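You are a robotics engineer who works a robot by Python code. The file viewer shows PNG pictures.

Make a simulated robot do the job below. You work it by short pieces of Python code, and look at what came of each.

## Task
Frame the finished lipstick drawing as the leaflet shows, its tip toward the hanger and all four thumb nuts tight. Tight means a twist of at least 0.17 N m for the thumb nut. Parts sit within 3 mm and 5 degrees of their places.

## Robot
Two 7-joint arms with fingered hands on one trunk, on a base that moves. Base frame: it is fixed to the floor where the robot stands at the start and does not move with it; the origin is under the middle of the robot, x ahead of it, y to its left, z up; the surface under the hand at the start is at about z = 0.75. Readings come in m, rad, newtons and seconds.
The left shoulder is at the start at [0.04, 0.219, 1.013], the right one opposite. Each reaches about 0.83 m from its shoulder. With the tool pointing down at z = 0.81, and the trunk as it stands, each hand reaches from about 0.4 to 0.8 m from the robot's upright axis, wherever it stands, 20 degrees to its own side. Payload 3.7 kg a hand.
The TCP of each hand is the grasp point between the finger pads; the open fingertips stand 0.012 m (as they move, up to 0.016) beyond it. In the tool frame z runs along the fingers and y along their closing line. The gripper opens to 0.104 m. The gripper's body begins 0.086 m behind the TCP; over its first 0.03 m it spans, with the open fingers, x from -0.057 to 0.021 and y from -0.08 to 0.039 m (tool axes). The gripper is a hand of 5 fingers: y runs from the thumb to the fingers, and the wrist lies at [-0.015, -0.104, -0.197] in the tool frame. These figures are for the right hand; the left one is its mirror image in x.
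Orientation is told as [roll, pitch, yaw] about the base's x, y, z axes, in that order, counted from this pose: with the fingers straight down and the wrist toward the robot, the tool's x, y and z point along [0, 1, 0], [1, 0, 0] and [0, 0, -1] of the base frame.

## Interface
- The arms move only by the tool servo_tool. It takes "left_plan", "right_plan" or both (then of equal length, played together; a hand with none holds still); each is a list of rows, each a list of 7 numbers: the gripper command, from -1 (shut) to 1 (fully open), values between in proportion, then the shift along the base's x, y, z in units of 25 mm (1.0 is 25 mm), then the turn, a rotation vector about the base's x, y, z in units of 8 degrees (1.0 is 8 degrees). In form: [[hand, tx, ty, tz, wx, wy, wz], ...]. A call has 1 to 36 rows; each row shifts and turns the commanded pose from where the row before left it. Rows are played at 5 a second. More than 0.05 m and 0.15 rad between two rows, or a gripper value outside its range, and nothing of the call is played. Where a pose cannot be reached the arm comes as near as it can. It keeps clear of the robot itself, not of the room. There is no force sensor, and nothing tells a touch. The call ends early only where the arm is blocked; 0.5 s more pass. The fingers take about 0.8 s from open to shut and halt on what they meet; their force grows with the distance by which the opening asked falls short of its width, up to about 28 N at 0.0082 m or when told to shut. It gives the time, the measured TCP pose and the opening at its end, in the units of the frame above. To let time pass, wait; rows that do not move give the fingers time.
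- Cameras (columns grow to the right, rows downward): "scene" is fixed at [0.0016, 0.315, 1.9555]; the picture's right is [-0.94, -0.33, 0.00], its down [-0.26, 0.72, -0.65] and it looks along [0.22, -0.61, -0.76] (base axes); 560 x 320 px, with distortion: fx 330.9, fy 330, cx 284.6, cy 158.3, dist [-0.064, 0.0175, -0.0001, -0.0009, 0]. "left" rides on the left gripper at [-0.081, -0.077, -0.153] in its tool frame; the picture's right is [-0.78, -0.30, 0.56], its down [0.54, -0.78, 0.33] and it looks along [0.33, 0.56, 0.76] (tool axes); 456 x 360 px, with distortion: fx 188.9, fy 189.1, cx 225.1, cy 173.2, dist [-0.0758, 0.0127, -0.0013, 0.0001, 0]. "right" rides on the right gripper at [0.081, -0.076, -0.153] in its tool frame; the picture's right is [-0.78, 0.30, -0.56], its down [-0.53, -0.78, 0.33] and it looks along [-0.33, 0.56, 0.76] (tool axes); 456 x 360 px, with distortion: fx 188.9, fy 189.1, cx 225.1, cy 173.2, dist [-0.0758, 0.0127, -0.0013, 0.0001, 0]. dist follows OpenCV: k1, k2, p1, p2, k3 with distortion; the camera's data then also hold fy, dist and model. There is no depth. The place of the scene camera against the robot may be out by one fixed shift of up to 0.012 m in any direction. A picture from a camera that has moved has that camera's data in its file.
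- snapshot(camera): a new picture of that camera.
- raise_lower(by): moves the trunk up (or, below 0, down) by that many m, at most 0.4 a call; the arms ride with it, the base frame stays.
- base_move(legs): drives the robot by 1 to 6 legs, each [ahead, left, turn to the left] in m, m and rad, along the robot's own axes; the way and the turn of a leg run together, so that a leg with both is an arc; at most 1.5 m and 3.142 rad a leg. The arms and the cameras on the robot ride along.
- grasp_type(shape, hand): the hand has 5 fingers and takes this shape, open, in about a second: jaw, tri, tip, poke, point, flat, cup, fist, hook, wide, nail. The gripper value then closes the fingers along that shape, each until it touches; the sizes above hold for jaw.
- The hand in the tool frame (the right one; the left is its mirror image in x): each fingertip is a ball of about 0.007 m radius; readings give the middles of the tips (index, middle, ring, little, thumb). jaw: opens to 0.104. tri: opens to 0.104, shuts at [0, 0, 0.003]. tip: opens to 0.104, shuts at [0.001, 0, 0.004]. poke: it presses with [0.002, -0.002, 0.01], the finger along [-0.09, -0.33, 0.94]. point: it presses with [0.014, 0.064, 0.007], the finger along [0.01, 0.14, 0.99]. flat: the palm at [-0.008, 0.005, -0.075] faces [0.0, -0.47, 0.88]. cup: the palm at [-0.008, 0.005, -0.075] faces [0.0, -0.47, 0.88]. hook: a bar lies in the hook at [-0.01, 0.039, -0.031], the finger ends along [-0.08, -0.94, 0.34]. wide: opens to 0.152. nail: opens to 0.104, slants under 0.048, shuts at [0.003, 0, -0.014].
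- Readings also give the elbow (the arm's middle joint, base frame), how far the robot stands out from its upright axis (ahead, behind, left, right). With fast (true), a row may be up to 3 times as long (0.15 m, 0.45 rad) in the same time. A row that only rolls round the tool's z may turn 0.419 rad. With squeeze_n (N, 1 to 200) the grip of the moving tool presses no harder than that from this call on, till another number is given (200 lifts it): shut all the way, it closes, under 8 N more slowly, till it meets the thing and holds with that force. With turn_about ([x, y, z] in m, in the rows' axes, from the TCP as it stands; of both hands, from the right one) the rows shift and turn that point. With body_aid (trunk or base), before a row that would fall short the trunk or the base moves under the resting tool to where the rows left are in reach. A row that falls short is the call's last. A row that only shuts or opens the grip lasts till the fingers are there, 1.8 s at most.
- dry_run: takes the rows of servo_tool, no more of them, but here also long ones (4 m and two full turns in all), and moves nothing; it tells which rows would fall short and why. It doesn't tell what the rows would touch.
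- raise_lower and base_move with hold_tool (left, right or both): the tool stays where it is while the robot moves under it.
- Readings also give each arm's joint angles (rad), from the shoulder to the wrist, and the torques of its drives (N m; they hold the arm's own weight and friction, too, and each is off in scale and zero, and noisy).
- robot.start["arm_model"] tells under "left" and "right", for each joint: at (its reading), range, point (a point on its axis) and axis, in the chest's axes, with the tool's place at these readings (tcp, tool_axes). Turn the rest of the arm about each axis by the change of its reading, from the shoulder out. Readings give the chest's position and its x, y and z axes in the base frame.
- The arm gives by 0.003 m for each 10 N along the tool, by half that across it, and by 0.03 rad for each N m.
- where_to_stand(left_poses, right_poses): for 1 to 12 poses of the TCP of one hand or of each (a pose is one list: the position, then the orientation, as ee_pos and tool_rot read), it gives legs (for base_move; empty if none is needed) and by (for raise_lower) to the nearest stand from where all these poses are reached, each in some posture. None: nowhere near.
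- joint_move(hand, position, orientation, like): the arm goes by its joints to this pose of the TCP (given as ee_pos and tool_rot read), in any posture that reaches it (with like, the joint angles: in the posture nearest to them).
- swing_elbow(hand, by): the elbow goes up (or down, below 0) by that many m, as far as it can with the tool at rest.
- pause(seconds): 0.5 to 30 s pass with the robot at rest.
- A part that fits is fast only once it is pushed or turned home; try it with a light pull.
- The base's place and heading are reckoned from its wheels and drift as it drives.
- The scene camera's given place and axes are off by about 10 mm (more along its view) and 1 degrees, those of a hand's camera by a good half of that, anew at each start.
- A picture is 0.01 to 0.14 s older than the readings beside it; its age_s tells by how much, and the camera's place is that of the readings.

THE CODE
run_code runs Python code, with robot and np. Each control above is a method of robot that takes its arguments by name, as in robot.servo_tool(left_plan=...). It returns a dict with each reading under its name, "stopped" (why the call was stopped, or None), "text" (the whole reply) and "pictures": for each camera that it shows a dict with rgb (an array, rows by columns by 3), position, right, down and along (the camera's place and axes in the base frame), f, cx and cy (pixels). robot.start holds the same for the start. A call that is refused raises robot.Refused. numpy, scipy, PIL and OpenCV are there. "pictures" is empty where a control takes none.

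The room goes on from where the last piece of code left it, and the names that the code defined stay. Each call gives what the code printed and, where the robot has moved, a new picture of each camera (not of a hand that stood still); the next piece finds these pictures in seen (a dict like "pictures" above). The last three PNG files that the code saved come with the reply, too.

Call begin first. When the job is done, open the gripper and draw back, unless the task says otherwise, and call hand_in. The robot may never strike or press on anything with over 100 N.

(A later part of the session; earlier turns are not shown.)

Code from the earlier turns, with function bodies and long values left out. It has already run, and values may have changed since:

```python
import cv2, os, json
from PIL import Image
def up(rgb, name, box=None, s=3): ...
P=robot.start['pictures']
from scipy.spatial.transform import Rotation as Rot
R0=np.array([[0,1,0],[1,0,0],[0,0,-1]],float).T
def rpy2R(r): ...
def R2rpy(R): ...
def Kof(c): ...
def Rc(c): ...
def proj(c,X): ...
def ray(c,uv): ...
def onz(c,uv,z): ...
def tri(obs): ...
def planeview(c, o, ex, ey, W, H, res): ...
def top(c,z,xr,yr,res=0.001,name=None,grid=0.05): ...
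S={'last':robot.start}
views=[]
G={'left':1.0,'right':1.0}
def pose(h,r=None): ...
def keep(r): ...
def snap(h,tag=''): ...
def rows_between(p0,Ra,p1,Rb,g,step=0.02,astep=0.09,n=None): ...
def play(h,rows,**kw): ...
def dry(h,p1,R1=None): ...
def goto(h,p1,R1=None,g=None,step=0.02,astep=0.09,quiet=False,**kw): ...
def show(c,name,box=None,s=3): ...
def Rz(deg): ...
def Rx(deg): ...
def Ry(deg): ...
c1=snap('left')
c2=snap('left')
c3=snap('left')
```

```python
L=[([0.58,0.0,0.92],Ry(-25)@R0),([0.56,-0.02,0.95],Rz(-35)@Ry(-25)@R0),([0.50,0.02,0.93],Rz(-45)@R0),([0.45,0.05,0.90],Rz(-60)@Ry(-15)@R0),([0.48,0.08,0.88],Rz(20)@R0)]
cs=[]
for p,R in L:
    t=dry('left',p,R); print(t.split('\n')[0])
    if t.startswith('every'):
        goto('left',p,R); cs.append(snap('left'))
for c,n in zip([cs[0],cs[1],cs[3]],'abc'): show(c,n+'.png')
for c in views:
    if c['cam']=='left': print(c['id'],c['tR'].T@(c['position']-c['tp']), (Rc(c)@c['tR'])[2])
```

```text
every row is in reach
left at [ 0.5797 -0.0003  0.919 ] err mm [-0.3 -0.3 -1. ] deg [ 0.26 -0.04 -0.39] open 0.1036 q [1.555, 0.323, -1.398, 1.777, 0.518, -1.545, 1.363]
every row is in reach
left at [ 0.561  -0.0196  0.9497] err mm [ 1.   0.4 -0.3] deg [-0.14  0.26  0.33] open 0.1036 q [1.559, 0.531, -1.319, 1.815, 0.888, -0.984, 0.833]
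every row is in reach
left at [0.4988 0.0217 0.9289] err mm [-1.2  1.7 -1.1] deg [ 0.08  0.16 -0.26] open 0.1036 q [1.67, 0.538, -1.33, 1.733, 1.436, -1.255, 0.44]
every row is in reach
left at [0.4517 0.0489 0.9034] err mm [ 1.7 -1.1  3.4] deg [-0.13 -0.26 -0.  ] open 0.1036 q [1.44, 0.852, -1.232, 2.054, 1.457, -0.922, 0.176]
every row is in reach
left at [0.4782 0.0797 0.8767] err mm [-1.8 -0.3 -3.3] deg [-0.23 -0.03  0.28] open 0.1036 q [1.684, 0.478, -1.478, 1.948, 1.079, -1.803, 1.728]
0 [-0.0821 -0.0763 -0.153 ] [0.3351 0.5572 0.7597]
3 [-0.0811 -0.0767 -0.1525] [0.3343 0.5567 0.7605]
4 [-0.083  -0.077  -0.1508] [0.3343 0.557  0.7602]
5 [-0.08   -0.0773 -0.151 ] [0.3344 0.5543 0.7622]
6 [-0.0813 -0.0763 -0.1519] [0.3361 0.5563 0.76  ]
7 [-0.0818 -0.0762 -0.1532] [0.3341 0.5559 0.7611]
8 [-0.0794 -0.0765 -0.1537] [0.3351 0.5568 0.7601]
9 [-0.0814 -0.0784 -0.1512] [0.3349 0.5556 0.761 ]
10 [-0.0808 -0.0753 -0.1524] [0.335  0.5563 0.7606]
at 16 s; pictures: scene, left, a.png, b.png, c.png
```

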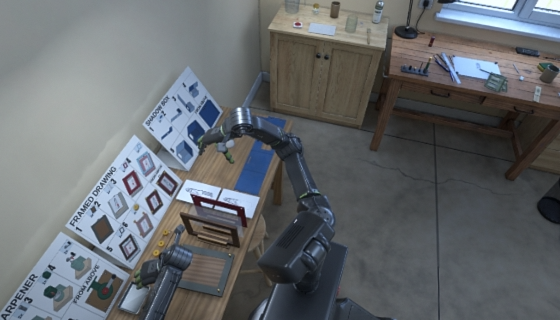

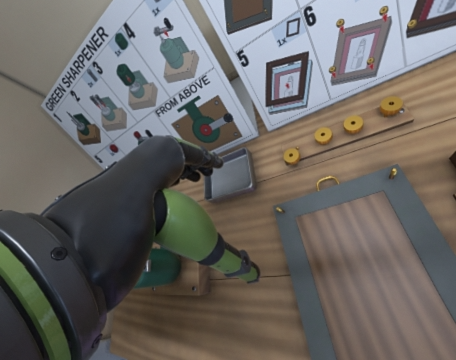

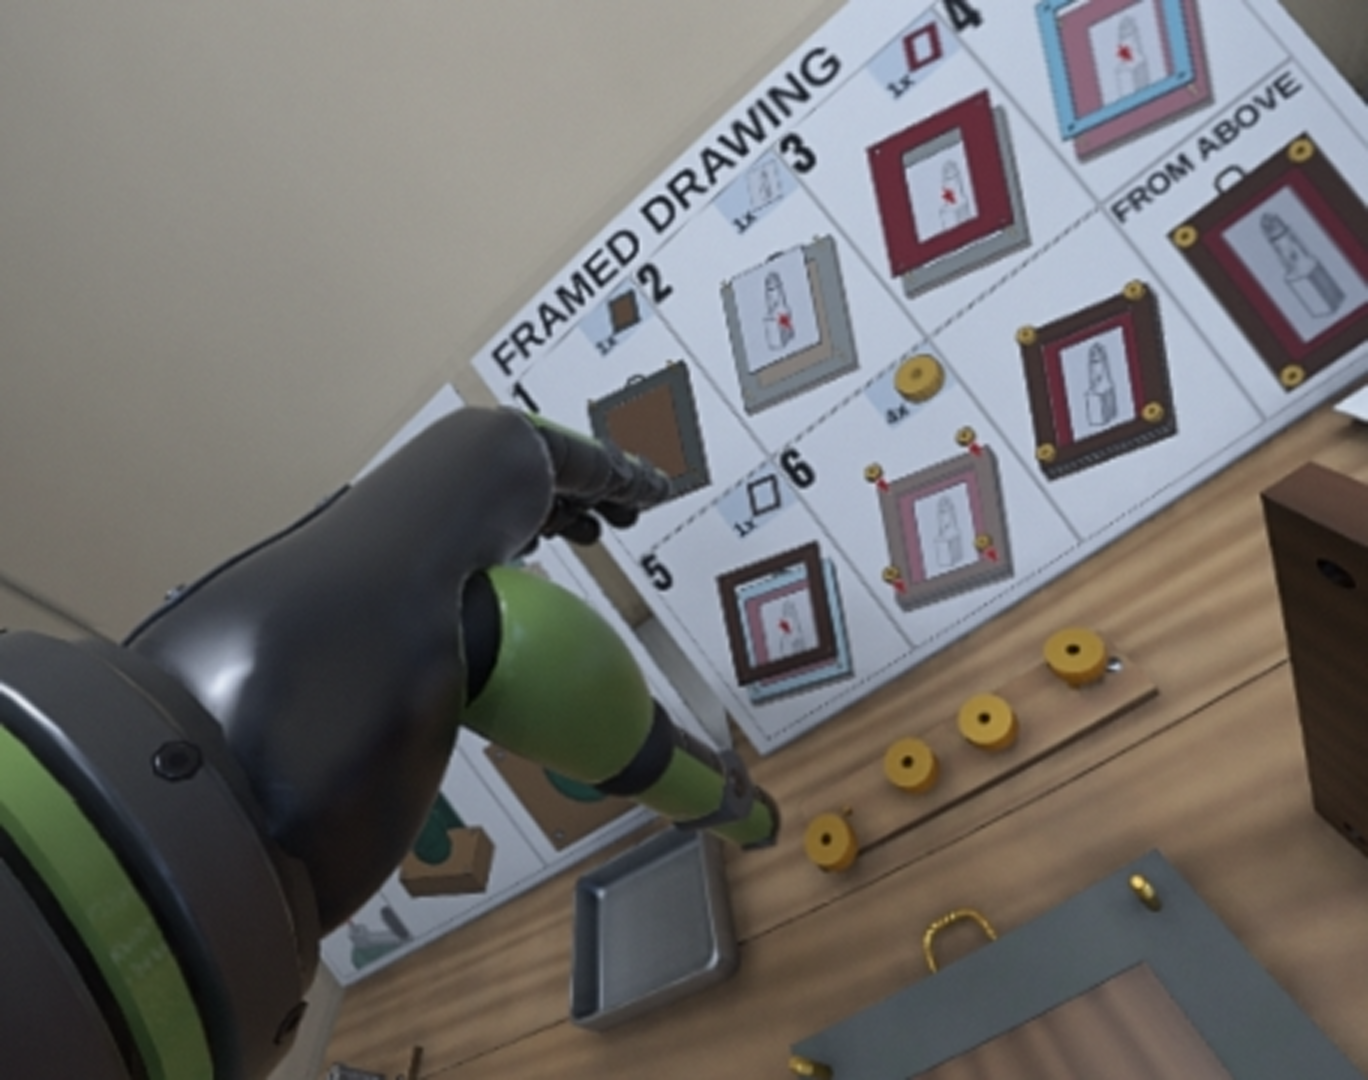

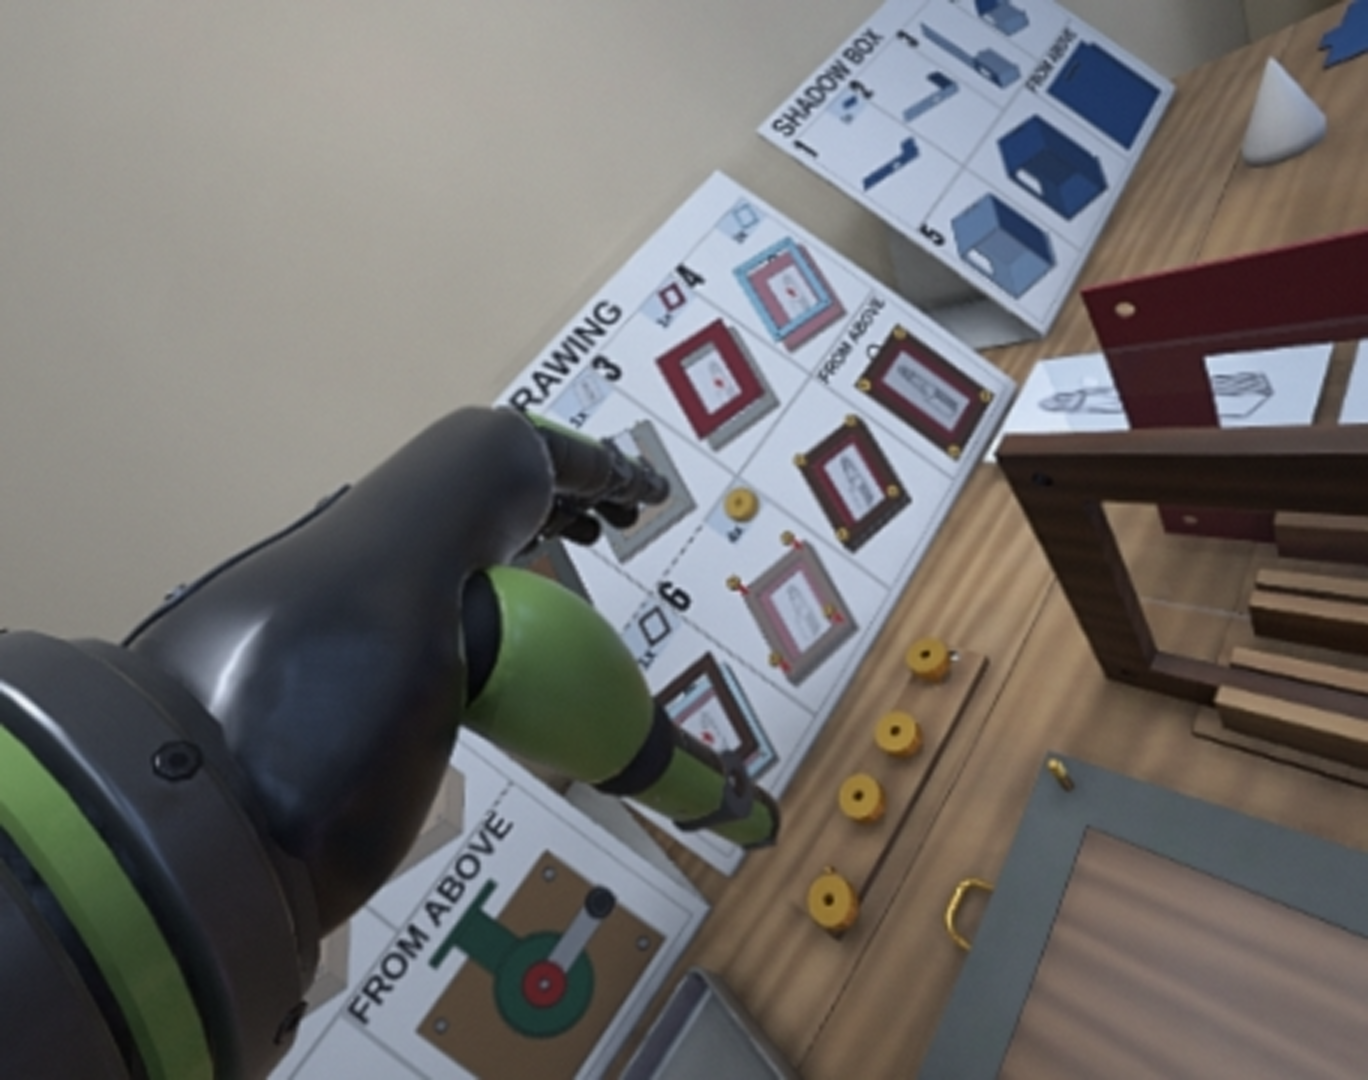

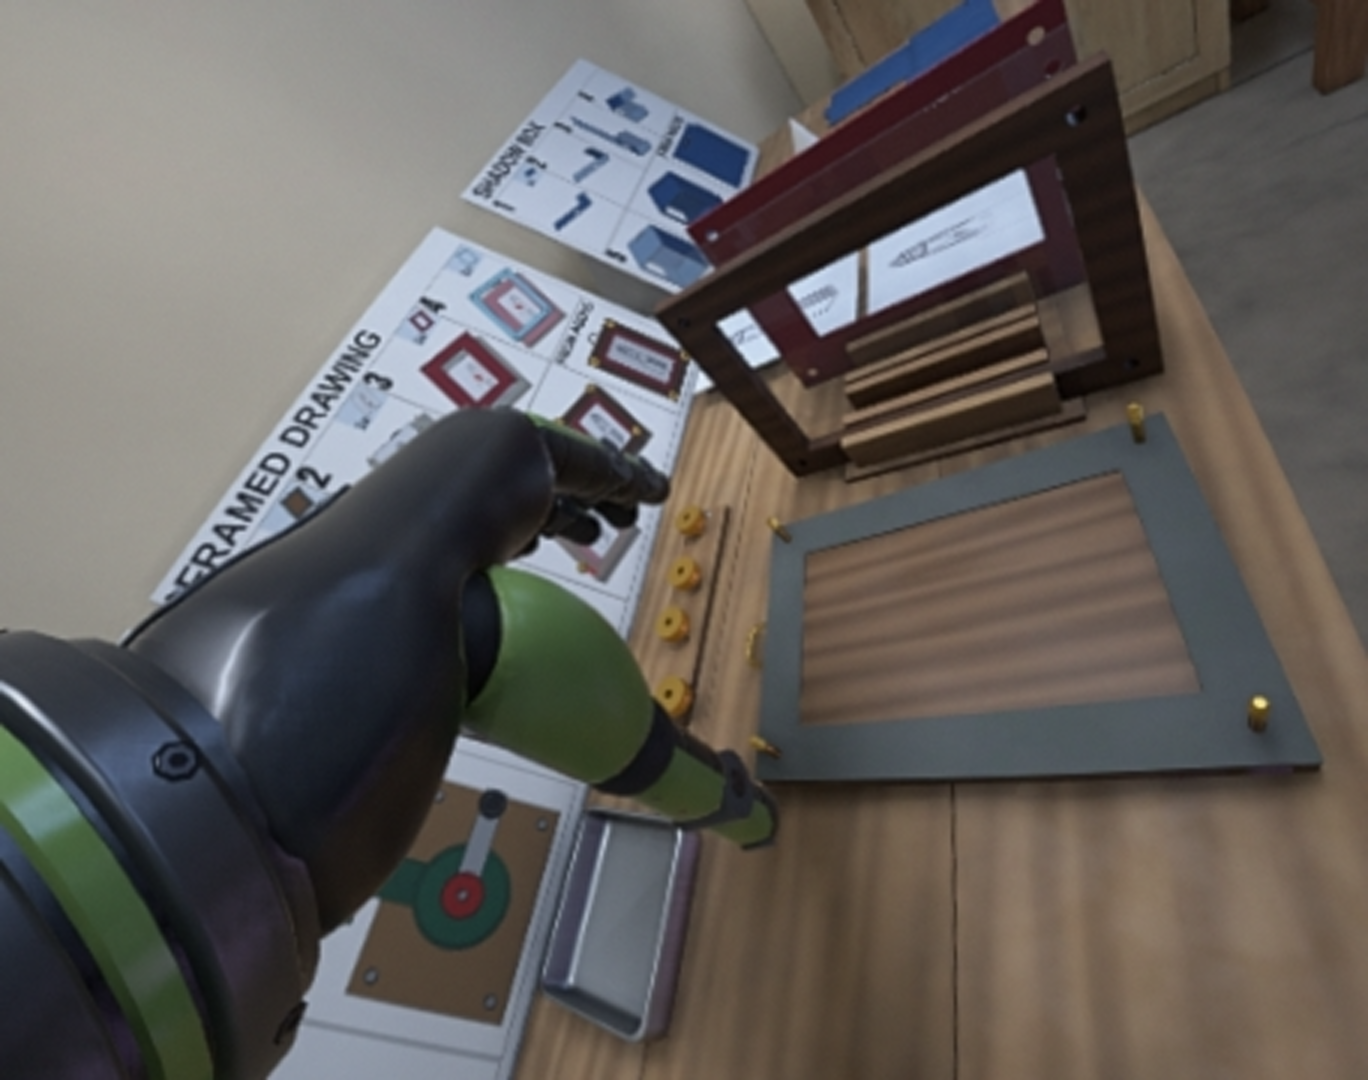

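```python
goto('left',[0.48,0.17,0.97],R0); snap('left')
L=[([0.55,-0.36,0.97],R0),([0.60,-0.38,0.87],R0),([0.47,-0.40,0.86],R0),([0.52,-0.40,0.87],Rz(50)@Ry(-25)@R0),([0.45,-0.38,0.88],Rz(70)@Ry(-30)@R0)]
cs=[]
for p,R in L:
    t=dry('right',p,R); print(t.split('\n')[0])
    if t.startswith('every'):
        goto('right',p,R); cs.append(snap('right'))
for c,n in zip([cs[1],cs[2],cs[3]],'abc'): show(c,n+'.png')
```

```text
left at [0.4811 0.1712 0.9711] err mm [1.1 1.2 1.1] deg [ 0.    0.23 -0.06] open 0.1036 q [1.792, 0.817, -1.3, 1.965, 1.292, -1.637, 1.1]
every row is in reach
right at [ 0.55   -0.3593  0.9702] err mm [0.  0.7 0.2] deg [ 0.06  0.06 -0.  ] open 0.1037 q [1.492, 1.016, -0.93, 1.571, -1.927, 1.566, -2.705]
every row is in reach
right at [ 0.5999 -0.3789  0.8729] err mm [-0.1  1.1  2.9] deg [ 0.06  0.34 -0.  ] open 0.1037 q [1.321, 0.979, -0.988, 1.415, -1.997, 1.307, -2.791]
every row is in reach
right at [ 0.4688 -0.4006  0.859 ] err mm [-1.2 -0.6 -1. ] deg [-0.06 -0.23 -0.06] open 0.1037 q [1.131, 1.433, -0.942, 1.939, -1.869, 1.197, -2.625]
right hand would fall short: row 3, 4, 5, 6, 7 (row 3: joint 7 at its end (1 is at the shoulder); short by 0.007 m and 0.14 rad; another posture of the arm reaches the last pose; with body_aid the robot looks for a place from which the rows are in reach)
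right hand would fall short: row 3, 4, 5, 6, 7, 8, 9, 10 (row 3: joint 7 at its end (1 is at the shoulder); short by 0.002 m and 0.105 rad; another posture of the arm reaches the last pose; with body_aid the robot looks for a place from which the rows are in reach)
Traceback (most recent call last):
  File "code6", line 9, in <module>
    for c,n in zip([cs[1],cs[2],cs[3]],'abc'): show(c,n+'.png')
                                ~~^^^
IndexError: list index out of range
at 25 s; pictures: scene, right, left
```

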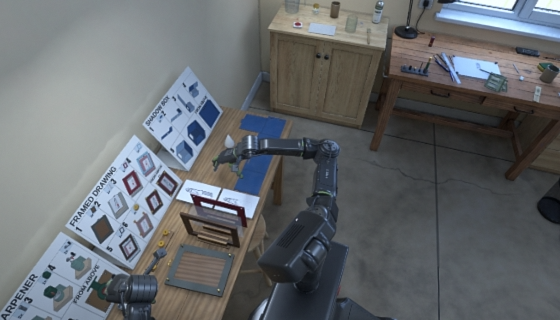

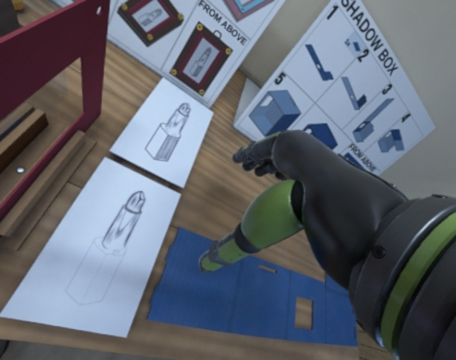

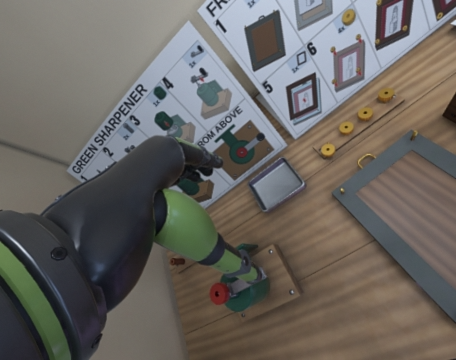

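```python
for c,n in zip(cs,'abc'): show(c,n+'.png')
AM=robot.start['arm_model']
def fk_chest(h,q,allp=False):
    m=AM[h]; R=np.eye(3); t=np.zeros(3); pts=[];axs=[]
    for i in range(7):
        a=np.array(m['axis'][i]); a=a/np.linalg.norm(a); p=np.array(m['point'][i])
        pts.append(R@p+t); axs.append(R@a)
        Ri=Rot.from_rotvec(a*(q[i]-m['at'][i])).as_matrix()
        t=R@(p-Ri@p)+t; R=R@Ri
    P_=R@np.array(m['tcp'])+t; RR=R@np.array(m['tool_axes']).T
    return (P_,RR,np.array(pts),np.array(axs)) if allp else (P_,RR)
def chest(r=None):
    r=r or S['last']; return np.array(r['chest position']),np.array(r['chest axes']).T
def fk(h,q,ch=None):
    cp,cR=ch or chest(); p,R,pts,ax=fk_chest(h,q,True); return cR@p+cp,cR@R,pts@cR.T+cp
for h in ('left','right'):
    p,R,pts=fk(h,S['last'][h+'_joint angles']); print(p,pose(h)[0],R2rpy(R),S['last'][h+'_tool_rot']); print(pts)
print(S['last']['text'])
```

```text
[0.4798 0.1704 0.9706] [0.4812 0.1707 0.971 ] [-0.0005  0.0021  0.001 ] [0.0, 0.004, -0.001]
[[0.0395 0.1505 1.0128]
 [0.0395 0.219  1.0129]
 [0.1024 0.2887 1.0279]
 [0.2621 0.4381 1.0713]
 [0.3101 0.3629 1.1064]
 [0.3757 0.1854 1.1681]
 [0.4087 0.1854 1.124 ]]
[ 0.4667 -0.3996  0.8601] [ 0.4688 -0.4006  0.859 ] [-0.0021 -0.006  -0.0001] [-0.001, -0.004, -0.001]
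[[ 0.0395 -0.1508  1.0128]
 [ 0.0395 -0.2193  1.0128]
 [ 0.0513 -0.3135  1.0072]
 [ 0.0984 -0.5313  0.998 ]
 [ 0.1888 -0.5058  1.017 ]
 [ 0.361  -0.4141  1.0568]
 [ 0.3944 -0.4143  1.0131]]
time_s: 24.6
left_ee_pos: [0.4812, 0.1707, 0.971]
left_tool_rot: [0.0, 0.004, -0.001]
left_opening: 0.1036
left_shape: jaw
left_fingertips: [[-0.0056, 0.0583, 0.0032], [0.0113, 0.0598, 0.0044], [0.0283, 0.0594, -0.0004], [0.0424, 0.0564, -0.0182], [-0.0002, -0.0594, 0.0022]]
left_joint angles: [1.806, 0.822, -1.325, 1.967, 1.295, -1.621, 1.105]
left_joint torques: [12.54, -0.97, 6.23, -2.23, -0.7, 0.46, -0.02]
left_elbow: [0.2628, 0.4408, 1.0739]
right_ee_pos: [0.4688, -0.4006, 0.859]
right_tool_rot: [-0.001, -0.004, -0.001]
right_opening: 0.1037
right_shape: jaw
right_fingertips: [[0.0058, 0.0577, 0.0032], [-0.0113, 0.0591, 0.0039], [-0.0279, 0.0587, -0.0001], [-0.0432, 0.0565, -0.0191], [0.0003, -0.0582, 0.0019]]
right_joint angles: [1.131, 1.433, -0.942, 1.939, -1.869, 1.197, -2.625]
right_joint torques: [8.6, 3.85, 6.01, -0.69, -0.19, -0.48, -0.15]
right_elbow: [0.0991, -0.5308, 0.9988]
right joints allow a turn about the tool's z of: [5.76, -0.175]
trunk travel left (down, up): [-0.25, 0.221]
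robot x, y, heading: [0.0009, 0.0029, -0.005]
stands out: [0.557, 0.419, 0.506, 0.599]
chest position: [0.001, -0.0009, 1.0122]
chest axes: [[1.0, 0.0, -0.0011], [0.0, 1.0, 0.0009], [0.0011, -0.0009, 1.0]]
at 25 s; pictures: a.png, b.png, c.png
```

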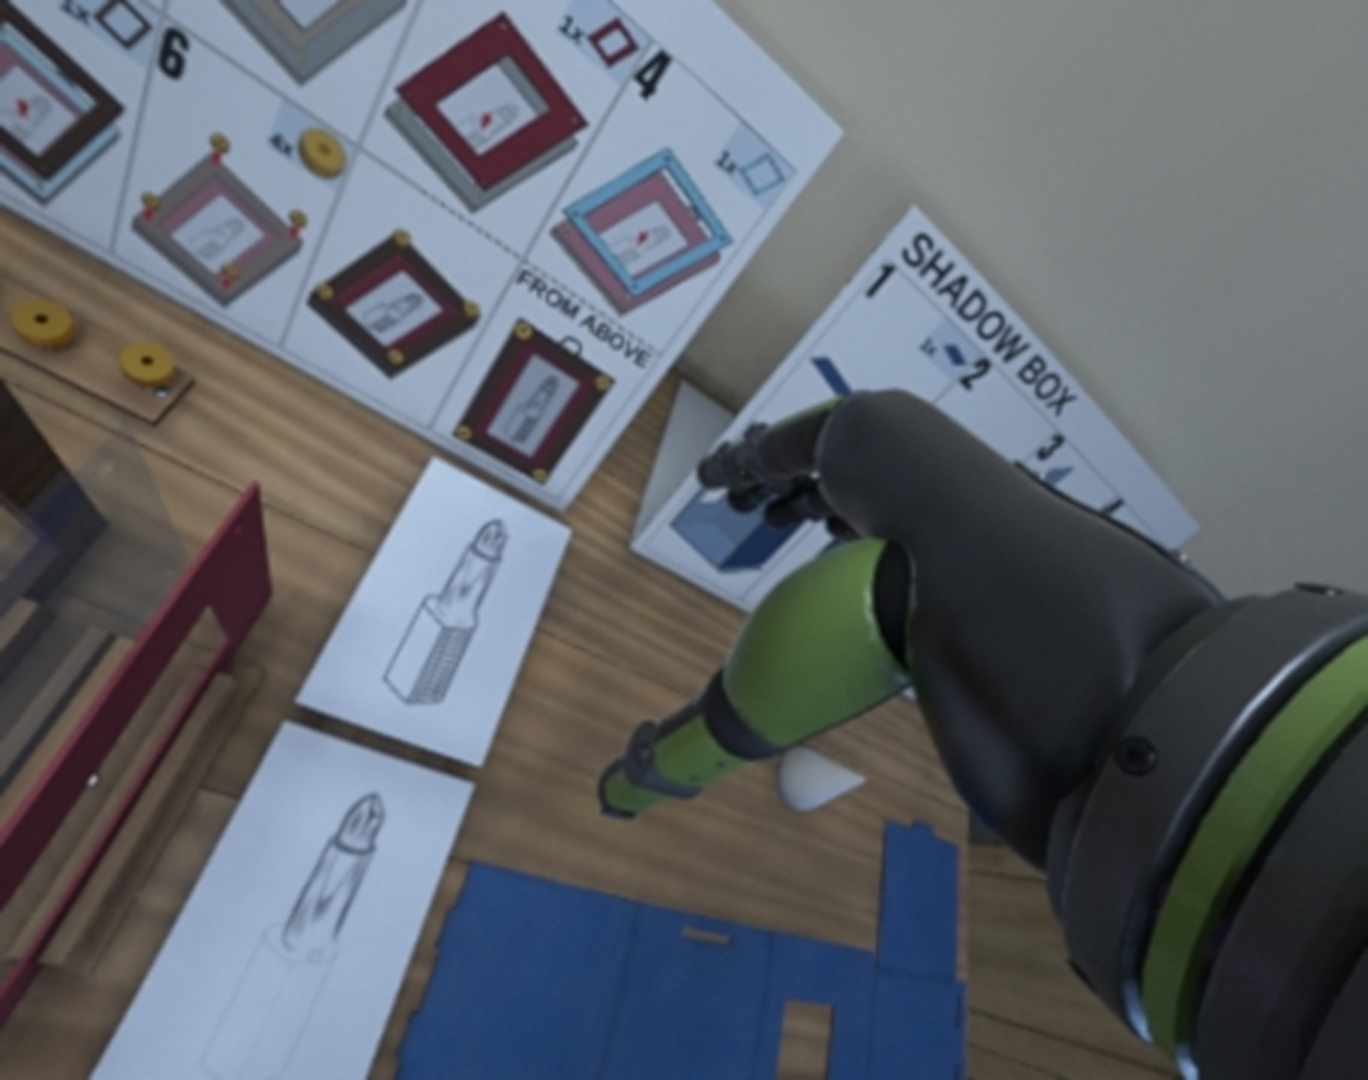

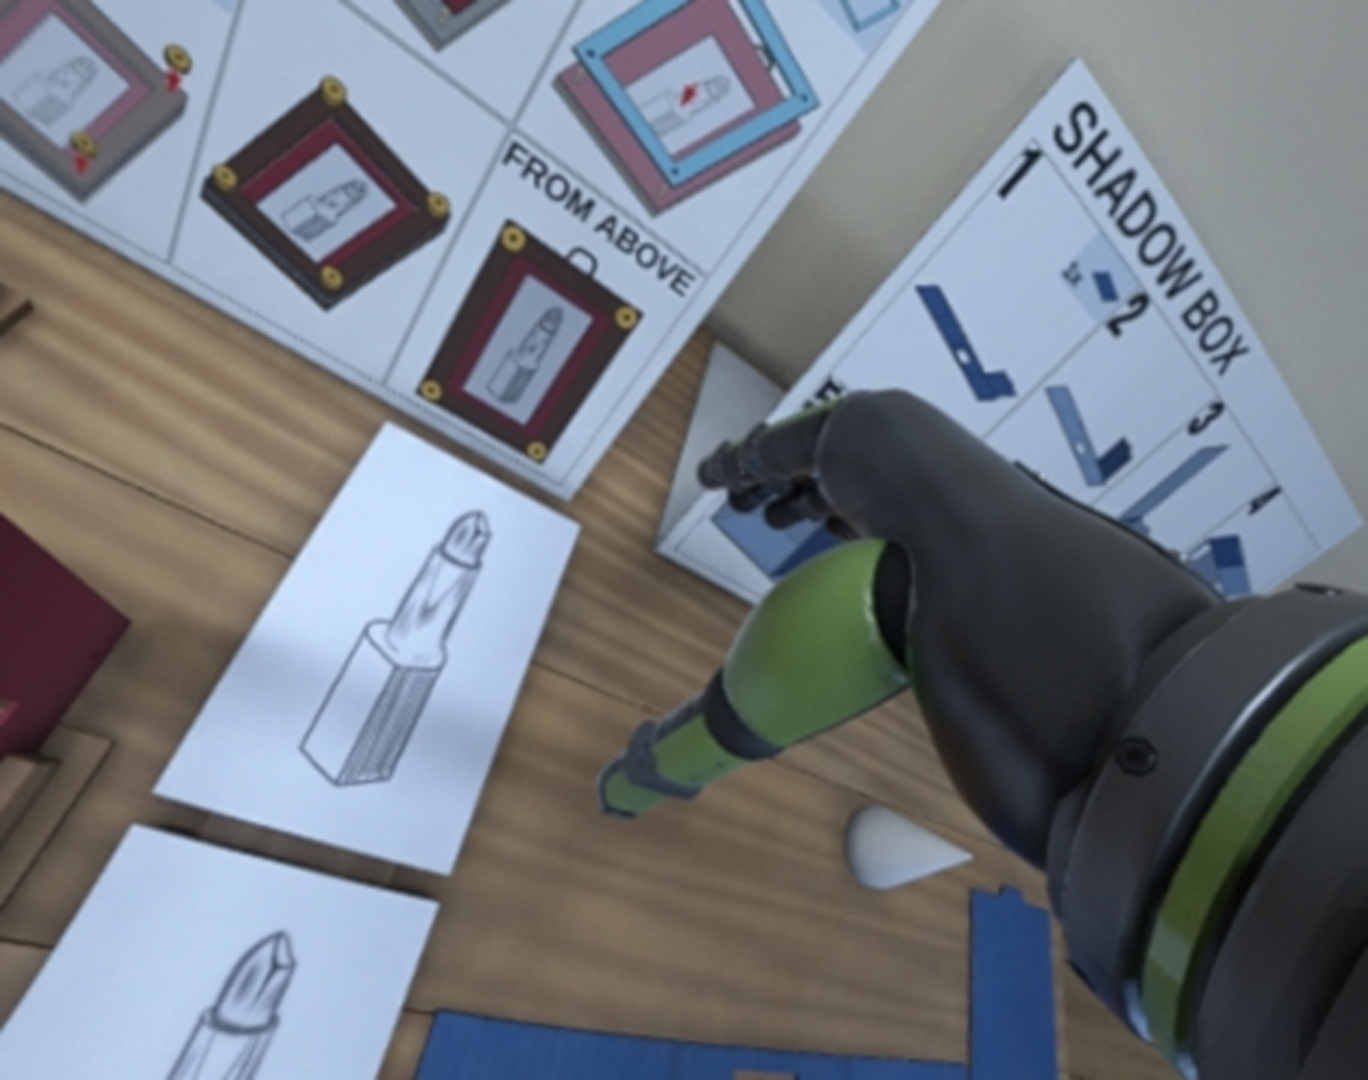

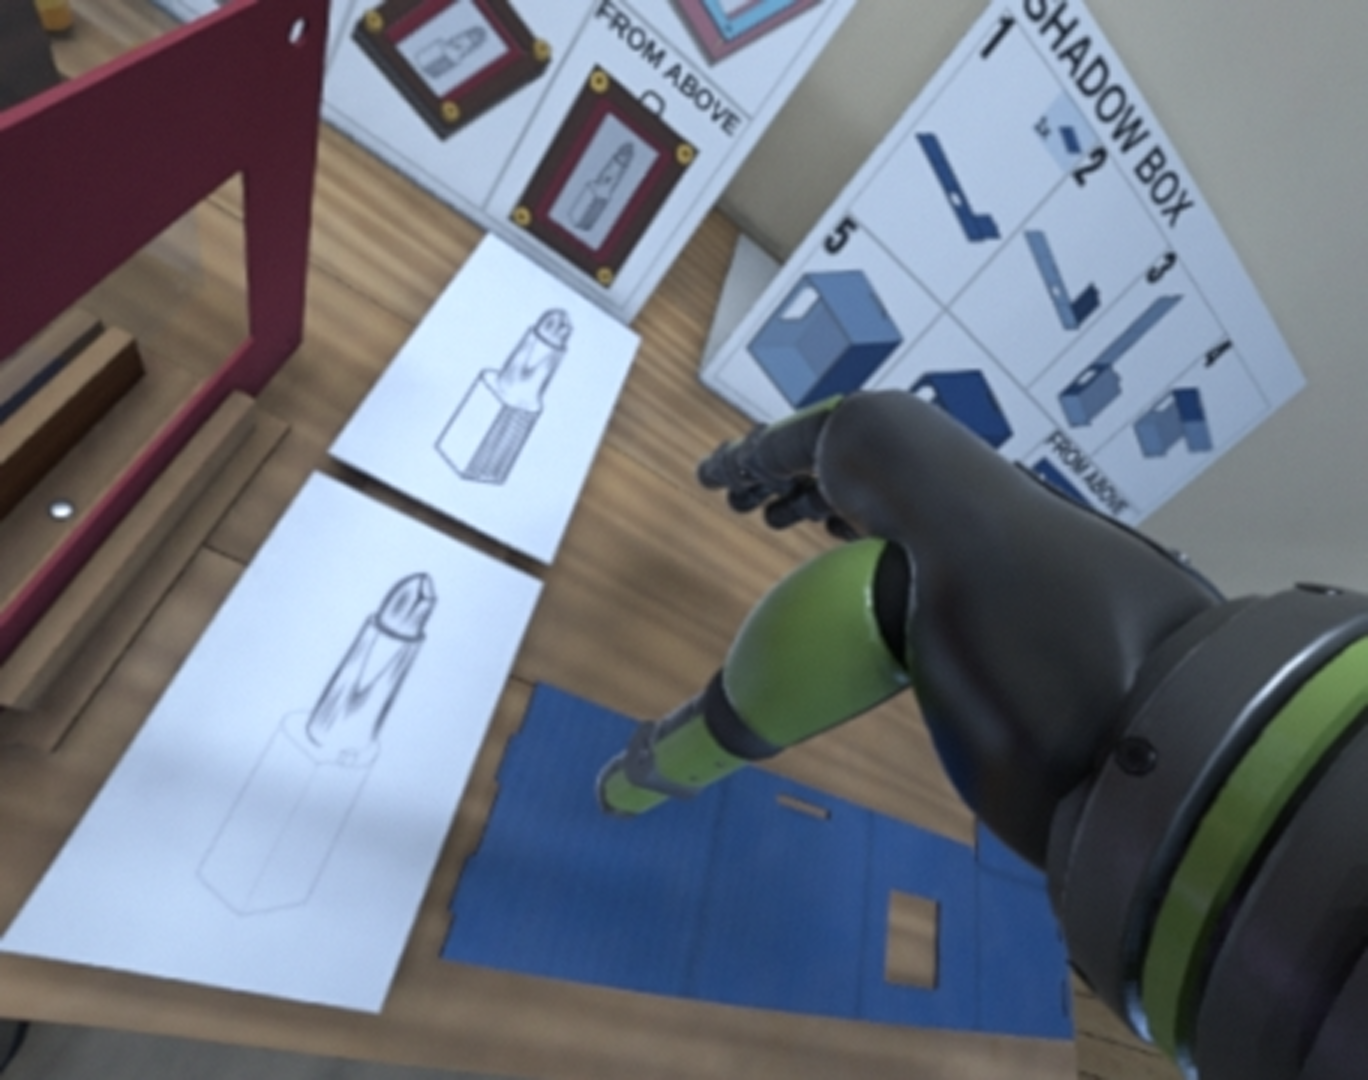

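```python
from scipy.optimize import least_squares
def ik(h,p,R,q0,ch=None,wq=0.002,margin=0.03):
    rg=np.array(AM[h]['range']); lo=rg[:,0]+margin; hi=rg[:,1]-margin
    q0=np.clip(np.array(q0,float),lo+1e-4,hi-1e-4)
    def f(q):
        pp,RR,_=fk(h,q,ch)
        return np.r_[pp-p,0.3*Rot.from_matrix(RR@R.T).as_rotvec(),wq*(q-q0)]
    s=least_squares(f,q0,bounds=(lo,hi),max_nfev=60)
    return s.x,np.linalg.norm(s.fun[:6])
print(AM['right']['range'])
q,e=ik('right',np.array([0.50,-0.42,1.0]),R0,[1.4,1.0,-0.9,1.7,1.27,-1.5,0.5]); print(q,e)
goto('right',[0.50,-0.42,1.0],R0); snap('right')
print(S['last']['right_joint angles'])
```

```text
[[-1.15192, 2.96706], [-0.40143, 2.56563], [-2.56563, 2.56563], [0.03491, 2.51327], [-2.86234, 2.86234], [-2.00713, 2.00713], [-3.00197, 3.00197]]
[ 1.4997  1.1767 -0.8395  1.5935  1.3165 -1.6287  0.3123] 6.4623440369940194e-06
right at [ 0.4996 -0.4199  1.0005] err mm [-0.4  0.1  0.5] deg [ 0.06 -0.11  0.  ] open 0.1037 q [1.482, 1.173, -0.81, 1.6, -1.833, 1.641, -2.827]
[1.482, 1.173, -0.81, 1.6, -1.833, 1.641, -2.827]
at 27 s; pictures: scene, right
```

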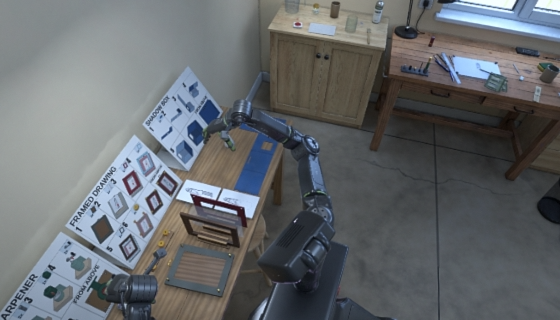

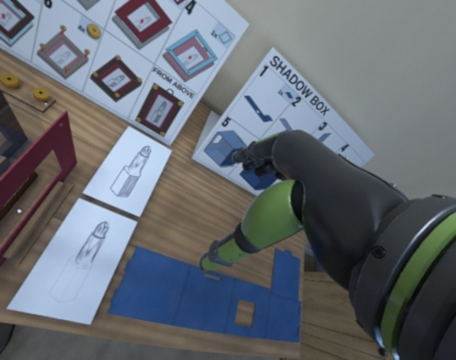

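```python
goto('left',[0.48,0.25,1.0],R0,quiet=True); snap('left')
L=[([0.55,-0.25,1.0],Rz(-25)@R0),([0.52,-0.15,1.0],Rz(-60)@R0),([0.50,-0.30,0.98],Rz(-100)@R0),([0.47,-0.25,1.0],Ry(-15)@Rz(-140)@R0),([0.45,-0.15,1.0],Ry(-40)@Rz(-180)@R0)]
cs=[]
for p,R in L:
    t=dry('right',p,R); print(t.split('\n')[0])
    if t.startswith('every'):
        goto('right',p,R); cs.append(snap('right'))
for c,n in zip(cs[-3:],'abc'): show(c,n+'.png')
```

```text
STOPPED stopped in row 4 (left hand): the arm was blocked; the commanded pose is now the measured one
every row is in reach
STOPPED stopped in row 9 (left hand): the arm was blocked; the commanded pose is now the measured one
right at [ 0.5446 -0.28    1.0018] err mm [ -5.4 -30.    1.8] deg [-0.08  0.1   4.66] open 0.1037 q [1.651, 0.808, -1.061, 1.656, -2.089, 1.84, -2.157]
every row is in reach
STOPPED stopped in row 3 (left hand): the arm was blocked; the commanded pose is now the measured one
right at [ 0.5413 -0.265   1.0022] err mm [  21.3 -115.     2.2] deg [ 0.09 -0.08 34.45] open 0.1037 q [1.703, 0.773, -1.134, 1.665, -2.08, 1.878, -2.019]
every row is in reach
right at [ 0.4988 -0.2992  0.9791] err mm [-1.2  0.8 -0.9] deg [0.13 0.39 0.08] open 0.1037 q [2.272, 0.525, -2.183, 1.417, -1.393, 1.963, -0.796]
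every row is in reach
right at [ 0.4689 -0.2485  1.0008] err mm [-1.1  1.5  0.8] deg [-0.33 -0.09  0.3 ] open 0.1037 q [2.335, 0.489, -2.147, 1.435, -1.047, 1.986, 0.056]
every row is in reach
right at [ 0.4513 -0.1518  0.9988] err mm [ 1.3 -1.8 -1.2] deg [0.26 0.01 0.19] open 0.1037 q [2.457, 0.55, -2.089, 1.749, -0.892, 1.457, 0.969]
at 40 s; pictures: scene, right, left, a.png, b.png, c.png
```

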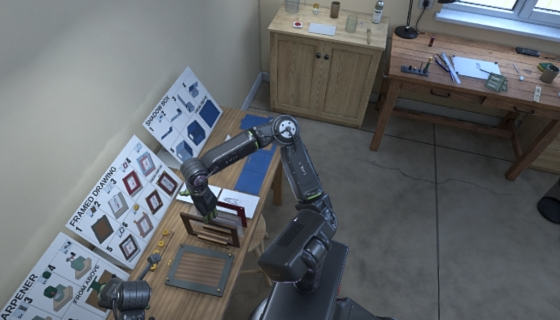

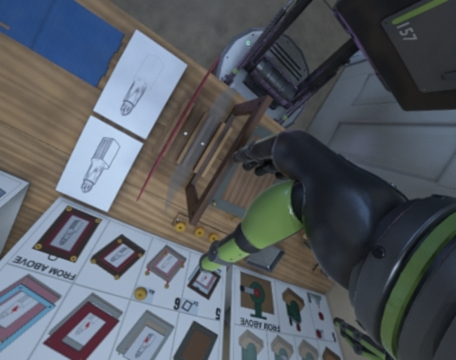

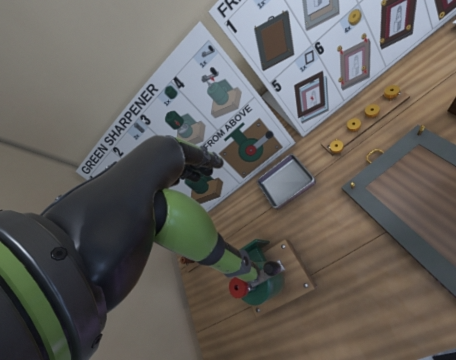

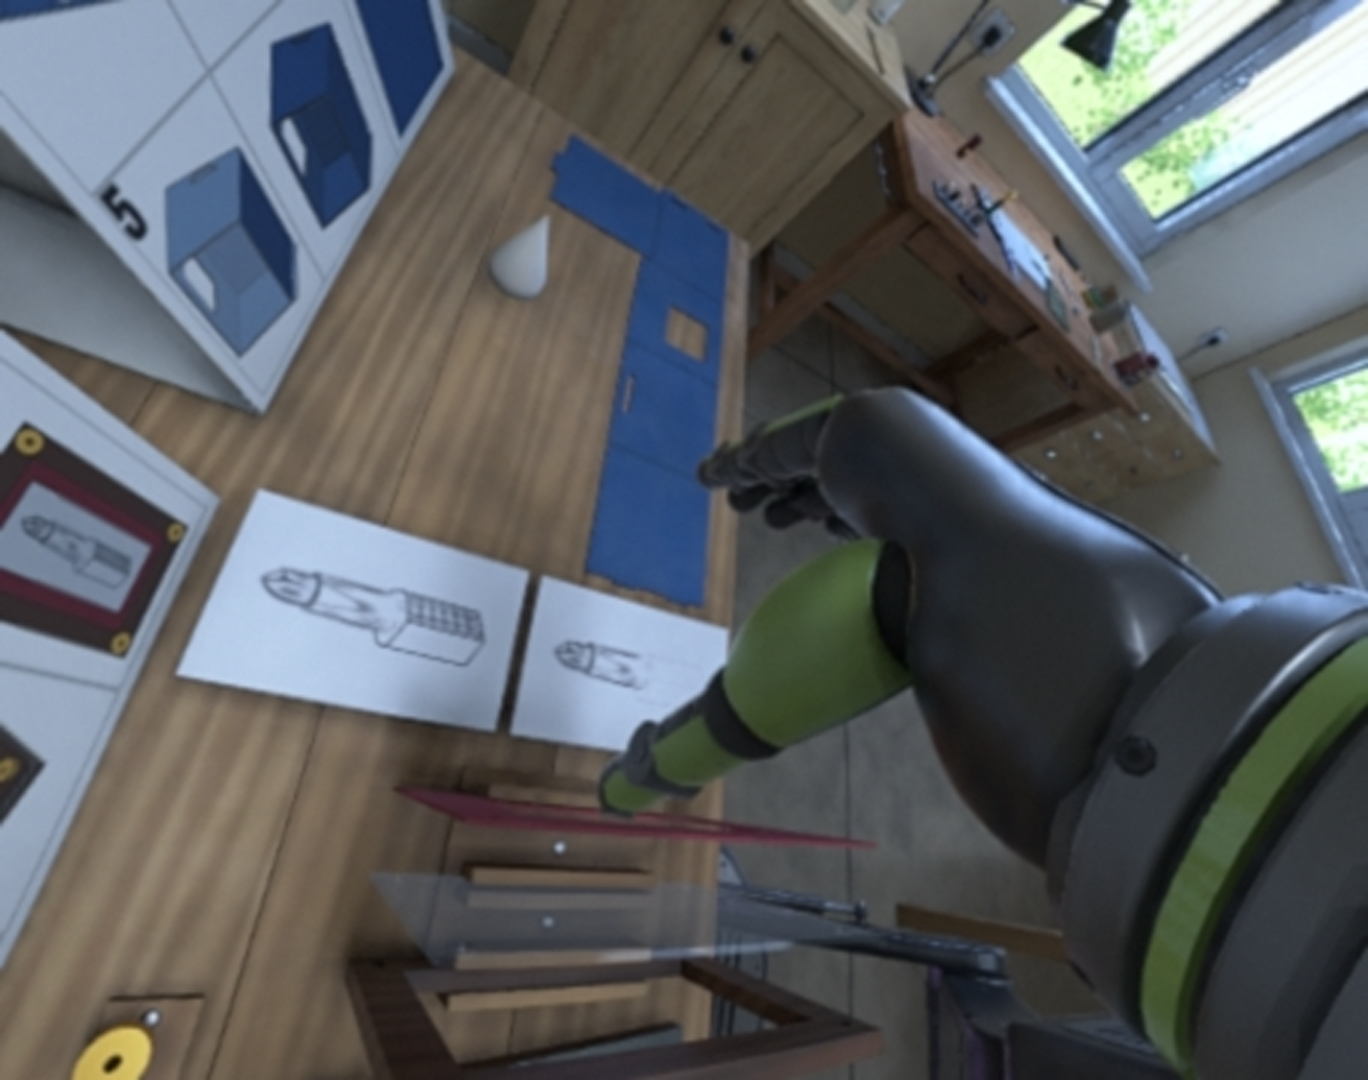

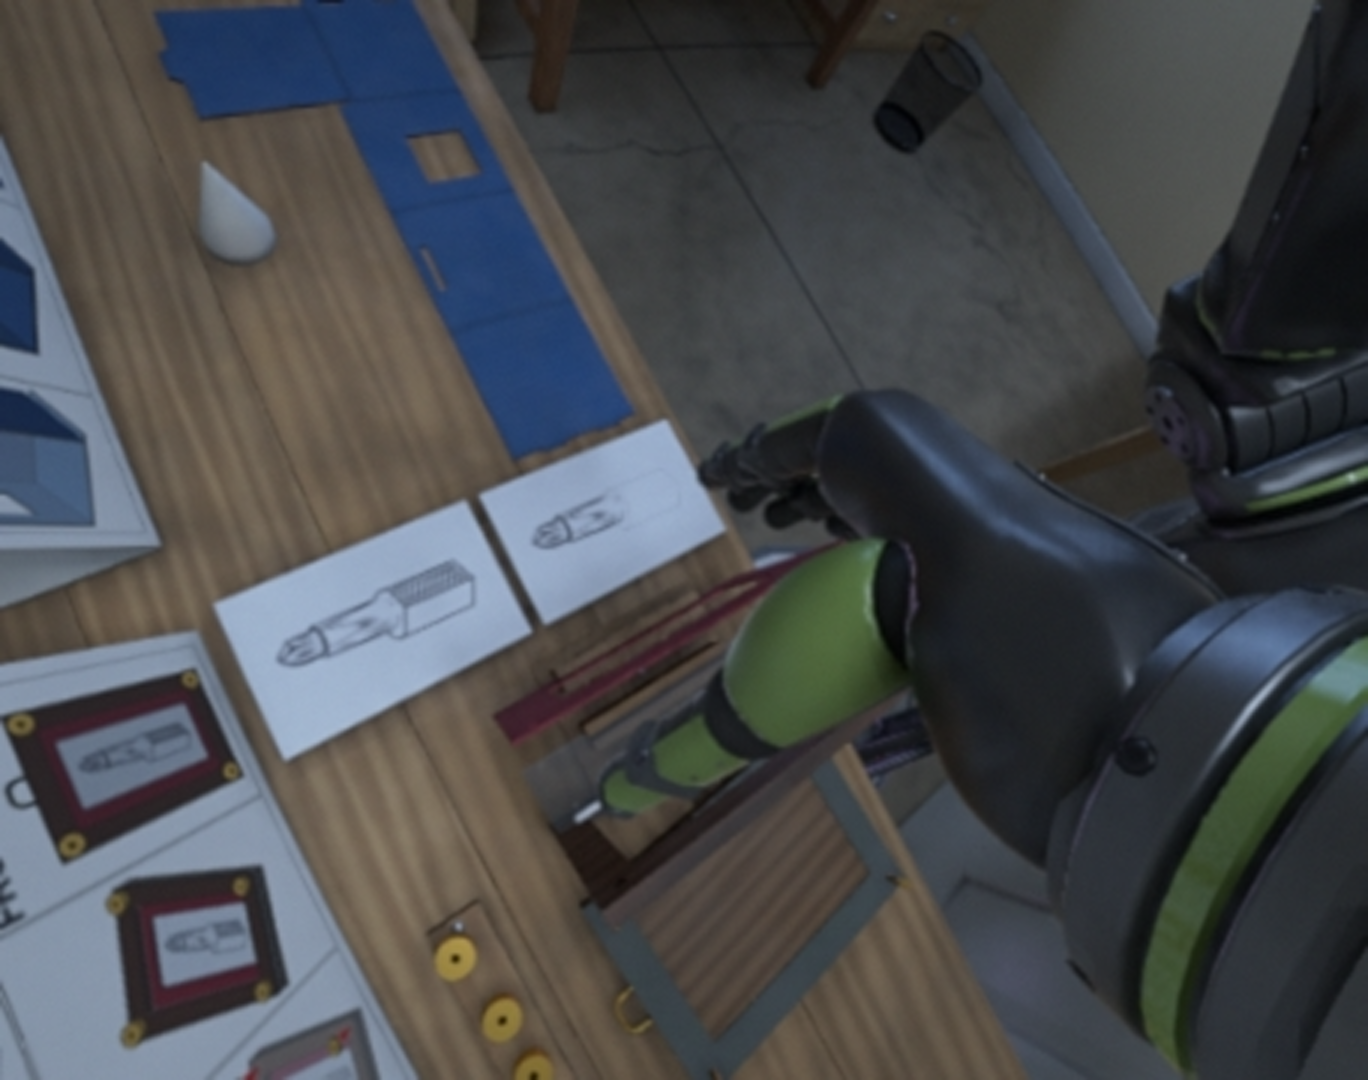

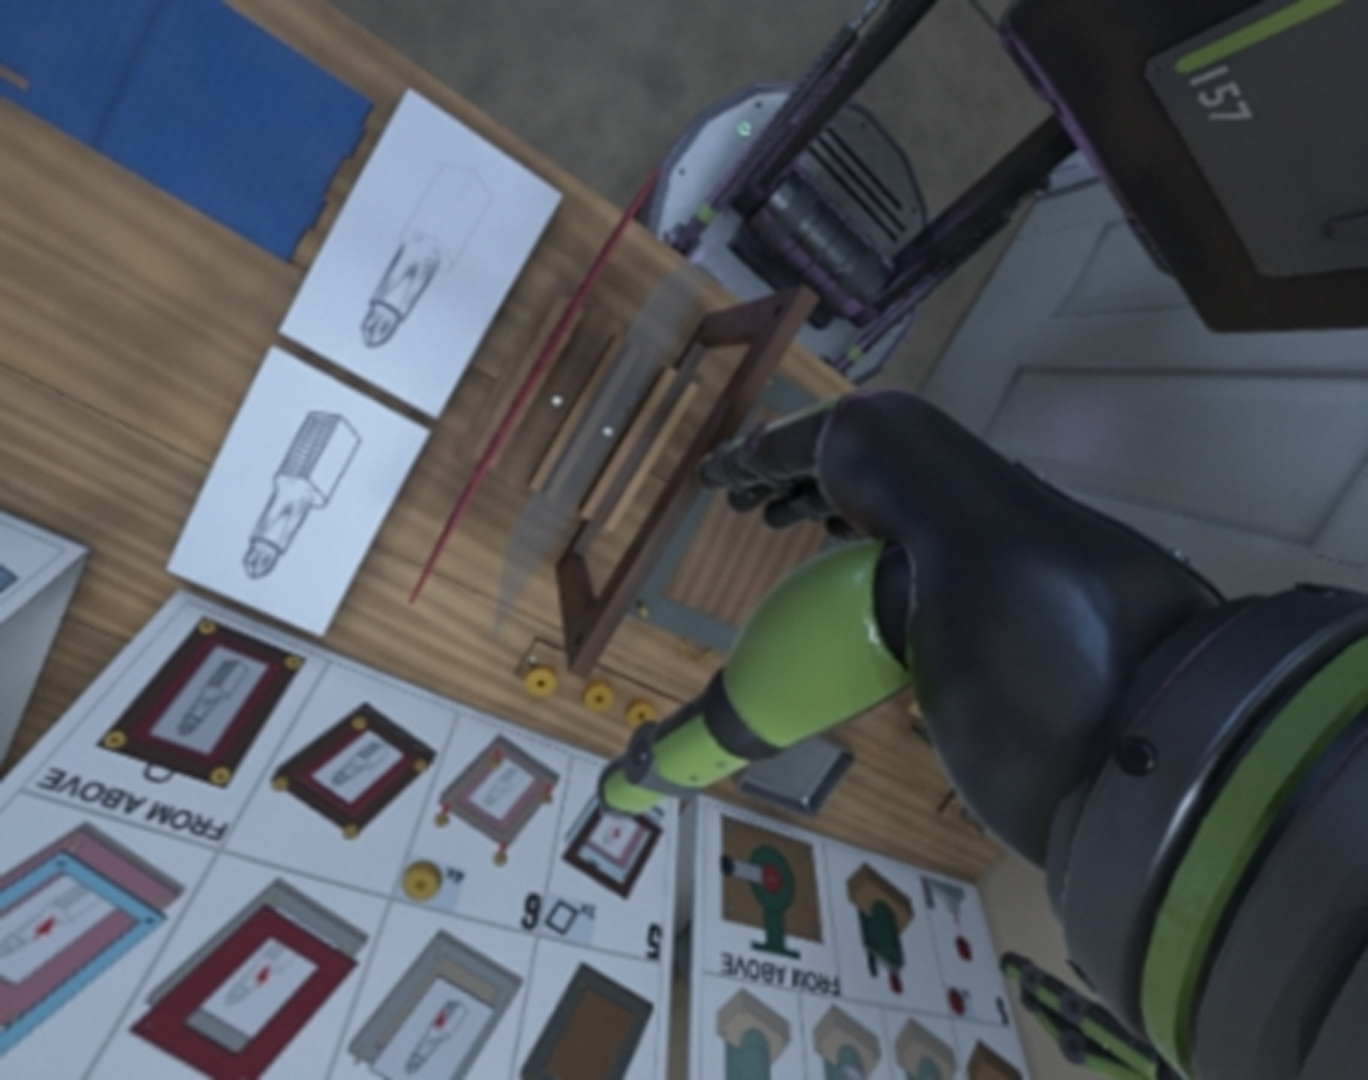

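```python
print(S['last']['text'])
class Halt(Exception): pass
def play(h,rows,**kw):
    for i in range(0,len(rows),36):
        r=keep(robot.servo_tool(**{h+'_plan':[[float(x) for x in q] for q in rows[i:i+36]]},**kw))
        if r['stopped']: print('STOPPED',r['stopped']); raise Halt(r['stopped'])
    return r
p,_=pose('left')
goto('left',[0.50,0.13,0.96],R0)
print(S['last']['left_elbow'],S['last']['stands out'],S['last']['left_joint torques'])
```

```text
time_s: 39.8
left_ee_pos: [0.4801, 0.1903, 0.9864]
left_tool_rot: [0.001, 0.01, -0.016]
left_opening: 0.1036
left_shape: jaw
left_fingertips: [[-0.0056, 0.0583, 0.0032], [0.0113, 0.0598, 0.0044], [0.0283, 0.0594, -0.0004], [0.0424, 0.0564, -0.0182], [-0.0002, -0.0594, 0.0022]]
left_joint angles: [1.808, 0.871, -1.29, 1.951, 1.328, -1.627, 1.023]
left_joint torques: [11.83, 0.15, 6.26, -2.46, -0.66, 0.53, -0.05]
left_elbow: [0.2512, 0.4486, 1.0757]
right_ee_pos: [0.4513, -0.1518, 0.9988]
right_tool_rot: [-0.006, 0.698, 3.141]
right_opening: 0.1037
right_shape: jaw
right_fingertips: [[0.0058, 0.0577, 0.0032], [-0.0113, 0.0591, 0.0039], [-0.0273, 0.059, 0.0006], [-0.0432, 0.0565, -0.0191], [0.0003, -0.0582, 0.0019]]
right_joint angles: [2.457, 0.55, -2.089, 1.749, -0.892, 1.457, 0.969]
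right_joint torques: [11.29, -1.22, 4.13, -4.99, 0.22, 0.07, -0.01]
right_elbow: [0.2207, -0.3702, 1.2288]
right joints allow a turn about the tool's z of: [1.745, -2.793]
trunk travel left (down, up): [-0.254, 0.217]
robot x, y, heading: [0.0008, 0.0026, -0.007]
stands out: [0.557, 0.417, 0.52, 0.446]
chest position: [0.001, -0.0021, 1.0165]
chest axes: [[1.0, -0.0009, -0.0015], [0.0009, 1.0, 0.0006], [0.0015, -0.0006, 1.0]]
left at [0.4981 0.1303 0.9601] err mm [-1.9  0.3  0.1] deg [-0.23  0.11  0.  ] open 0.1036 q [1.759, 0.698, -1.335, 1.909, 1.222, -1.618, 1.164]
[0.288, 0.4054, 1.0696] [0.575, 0.417, 0.476, 0.445] [13.1, -0.02, 6.56, -1.84, -0.79, 0.46, -0.03]
at 41 s; pictures: scene, left
```

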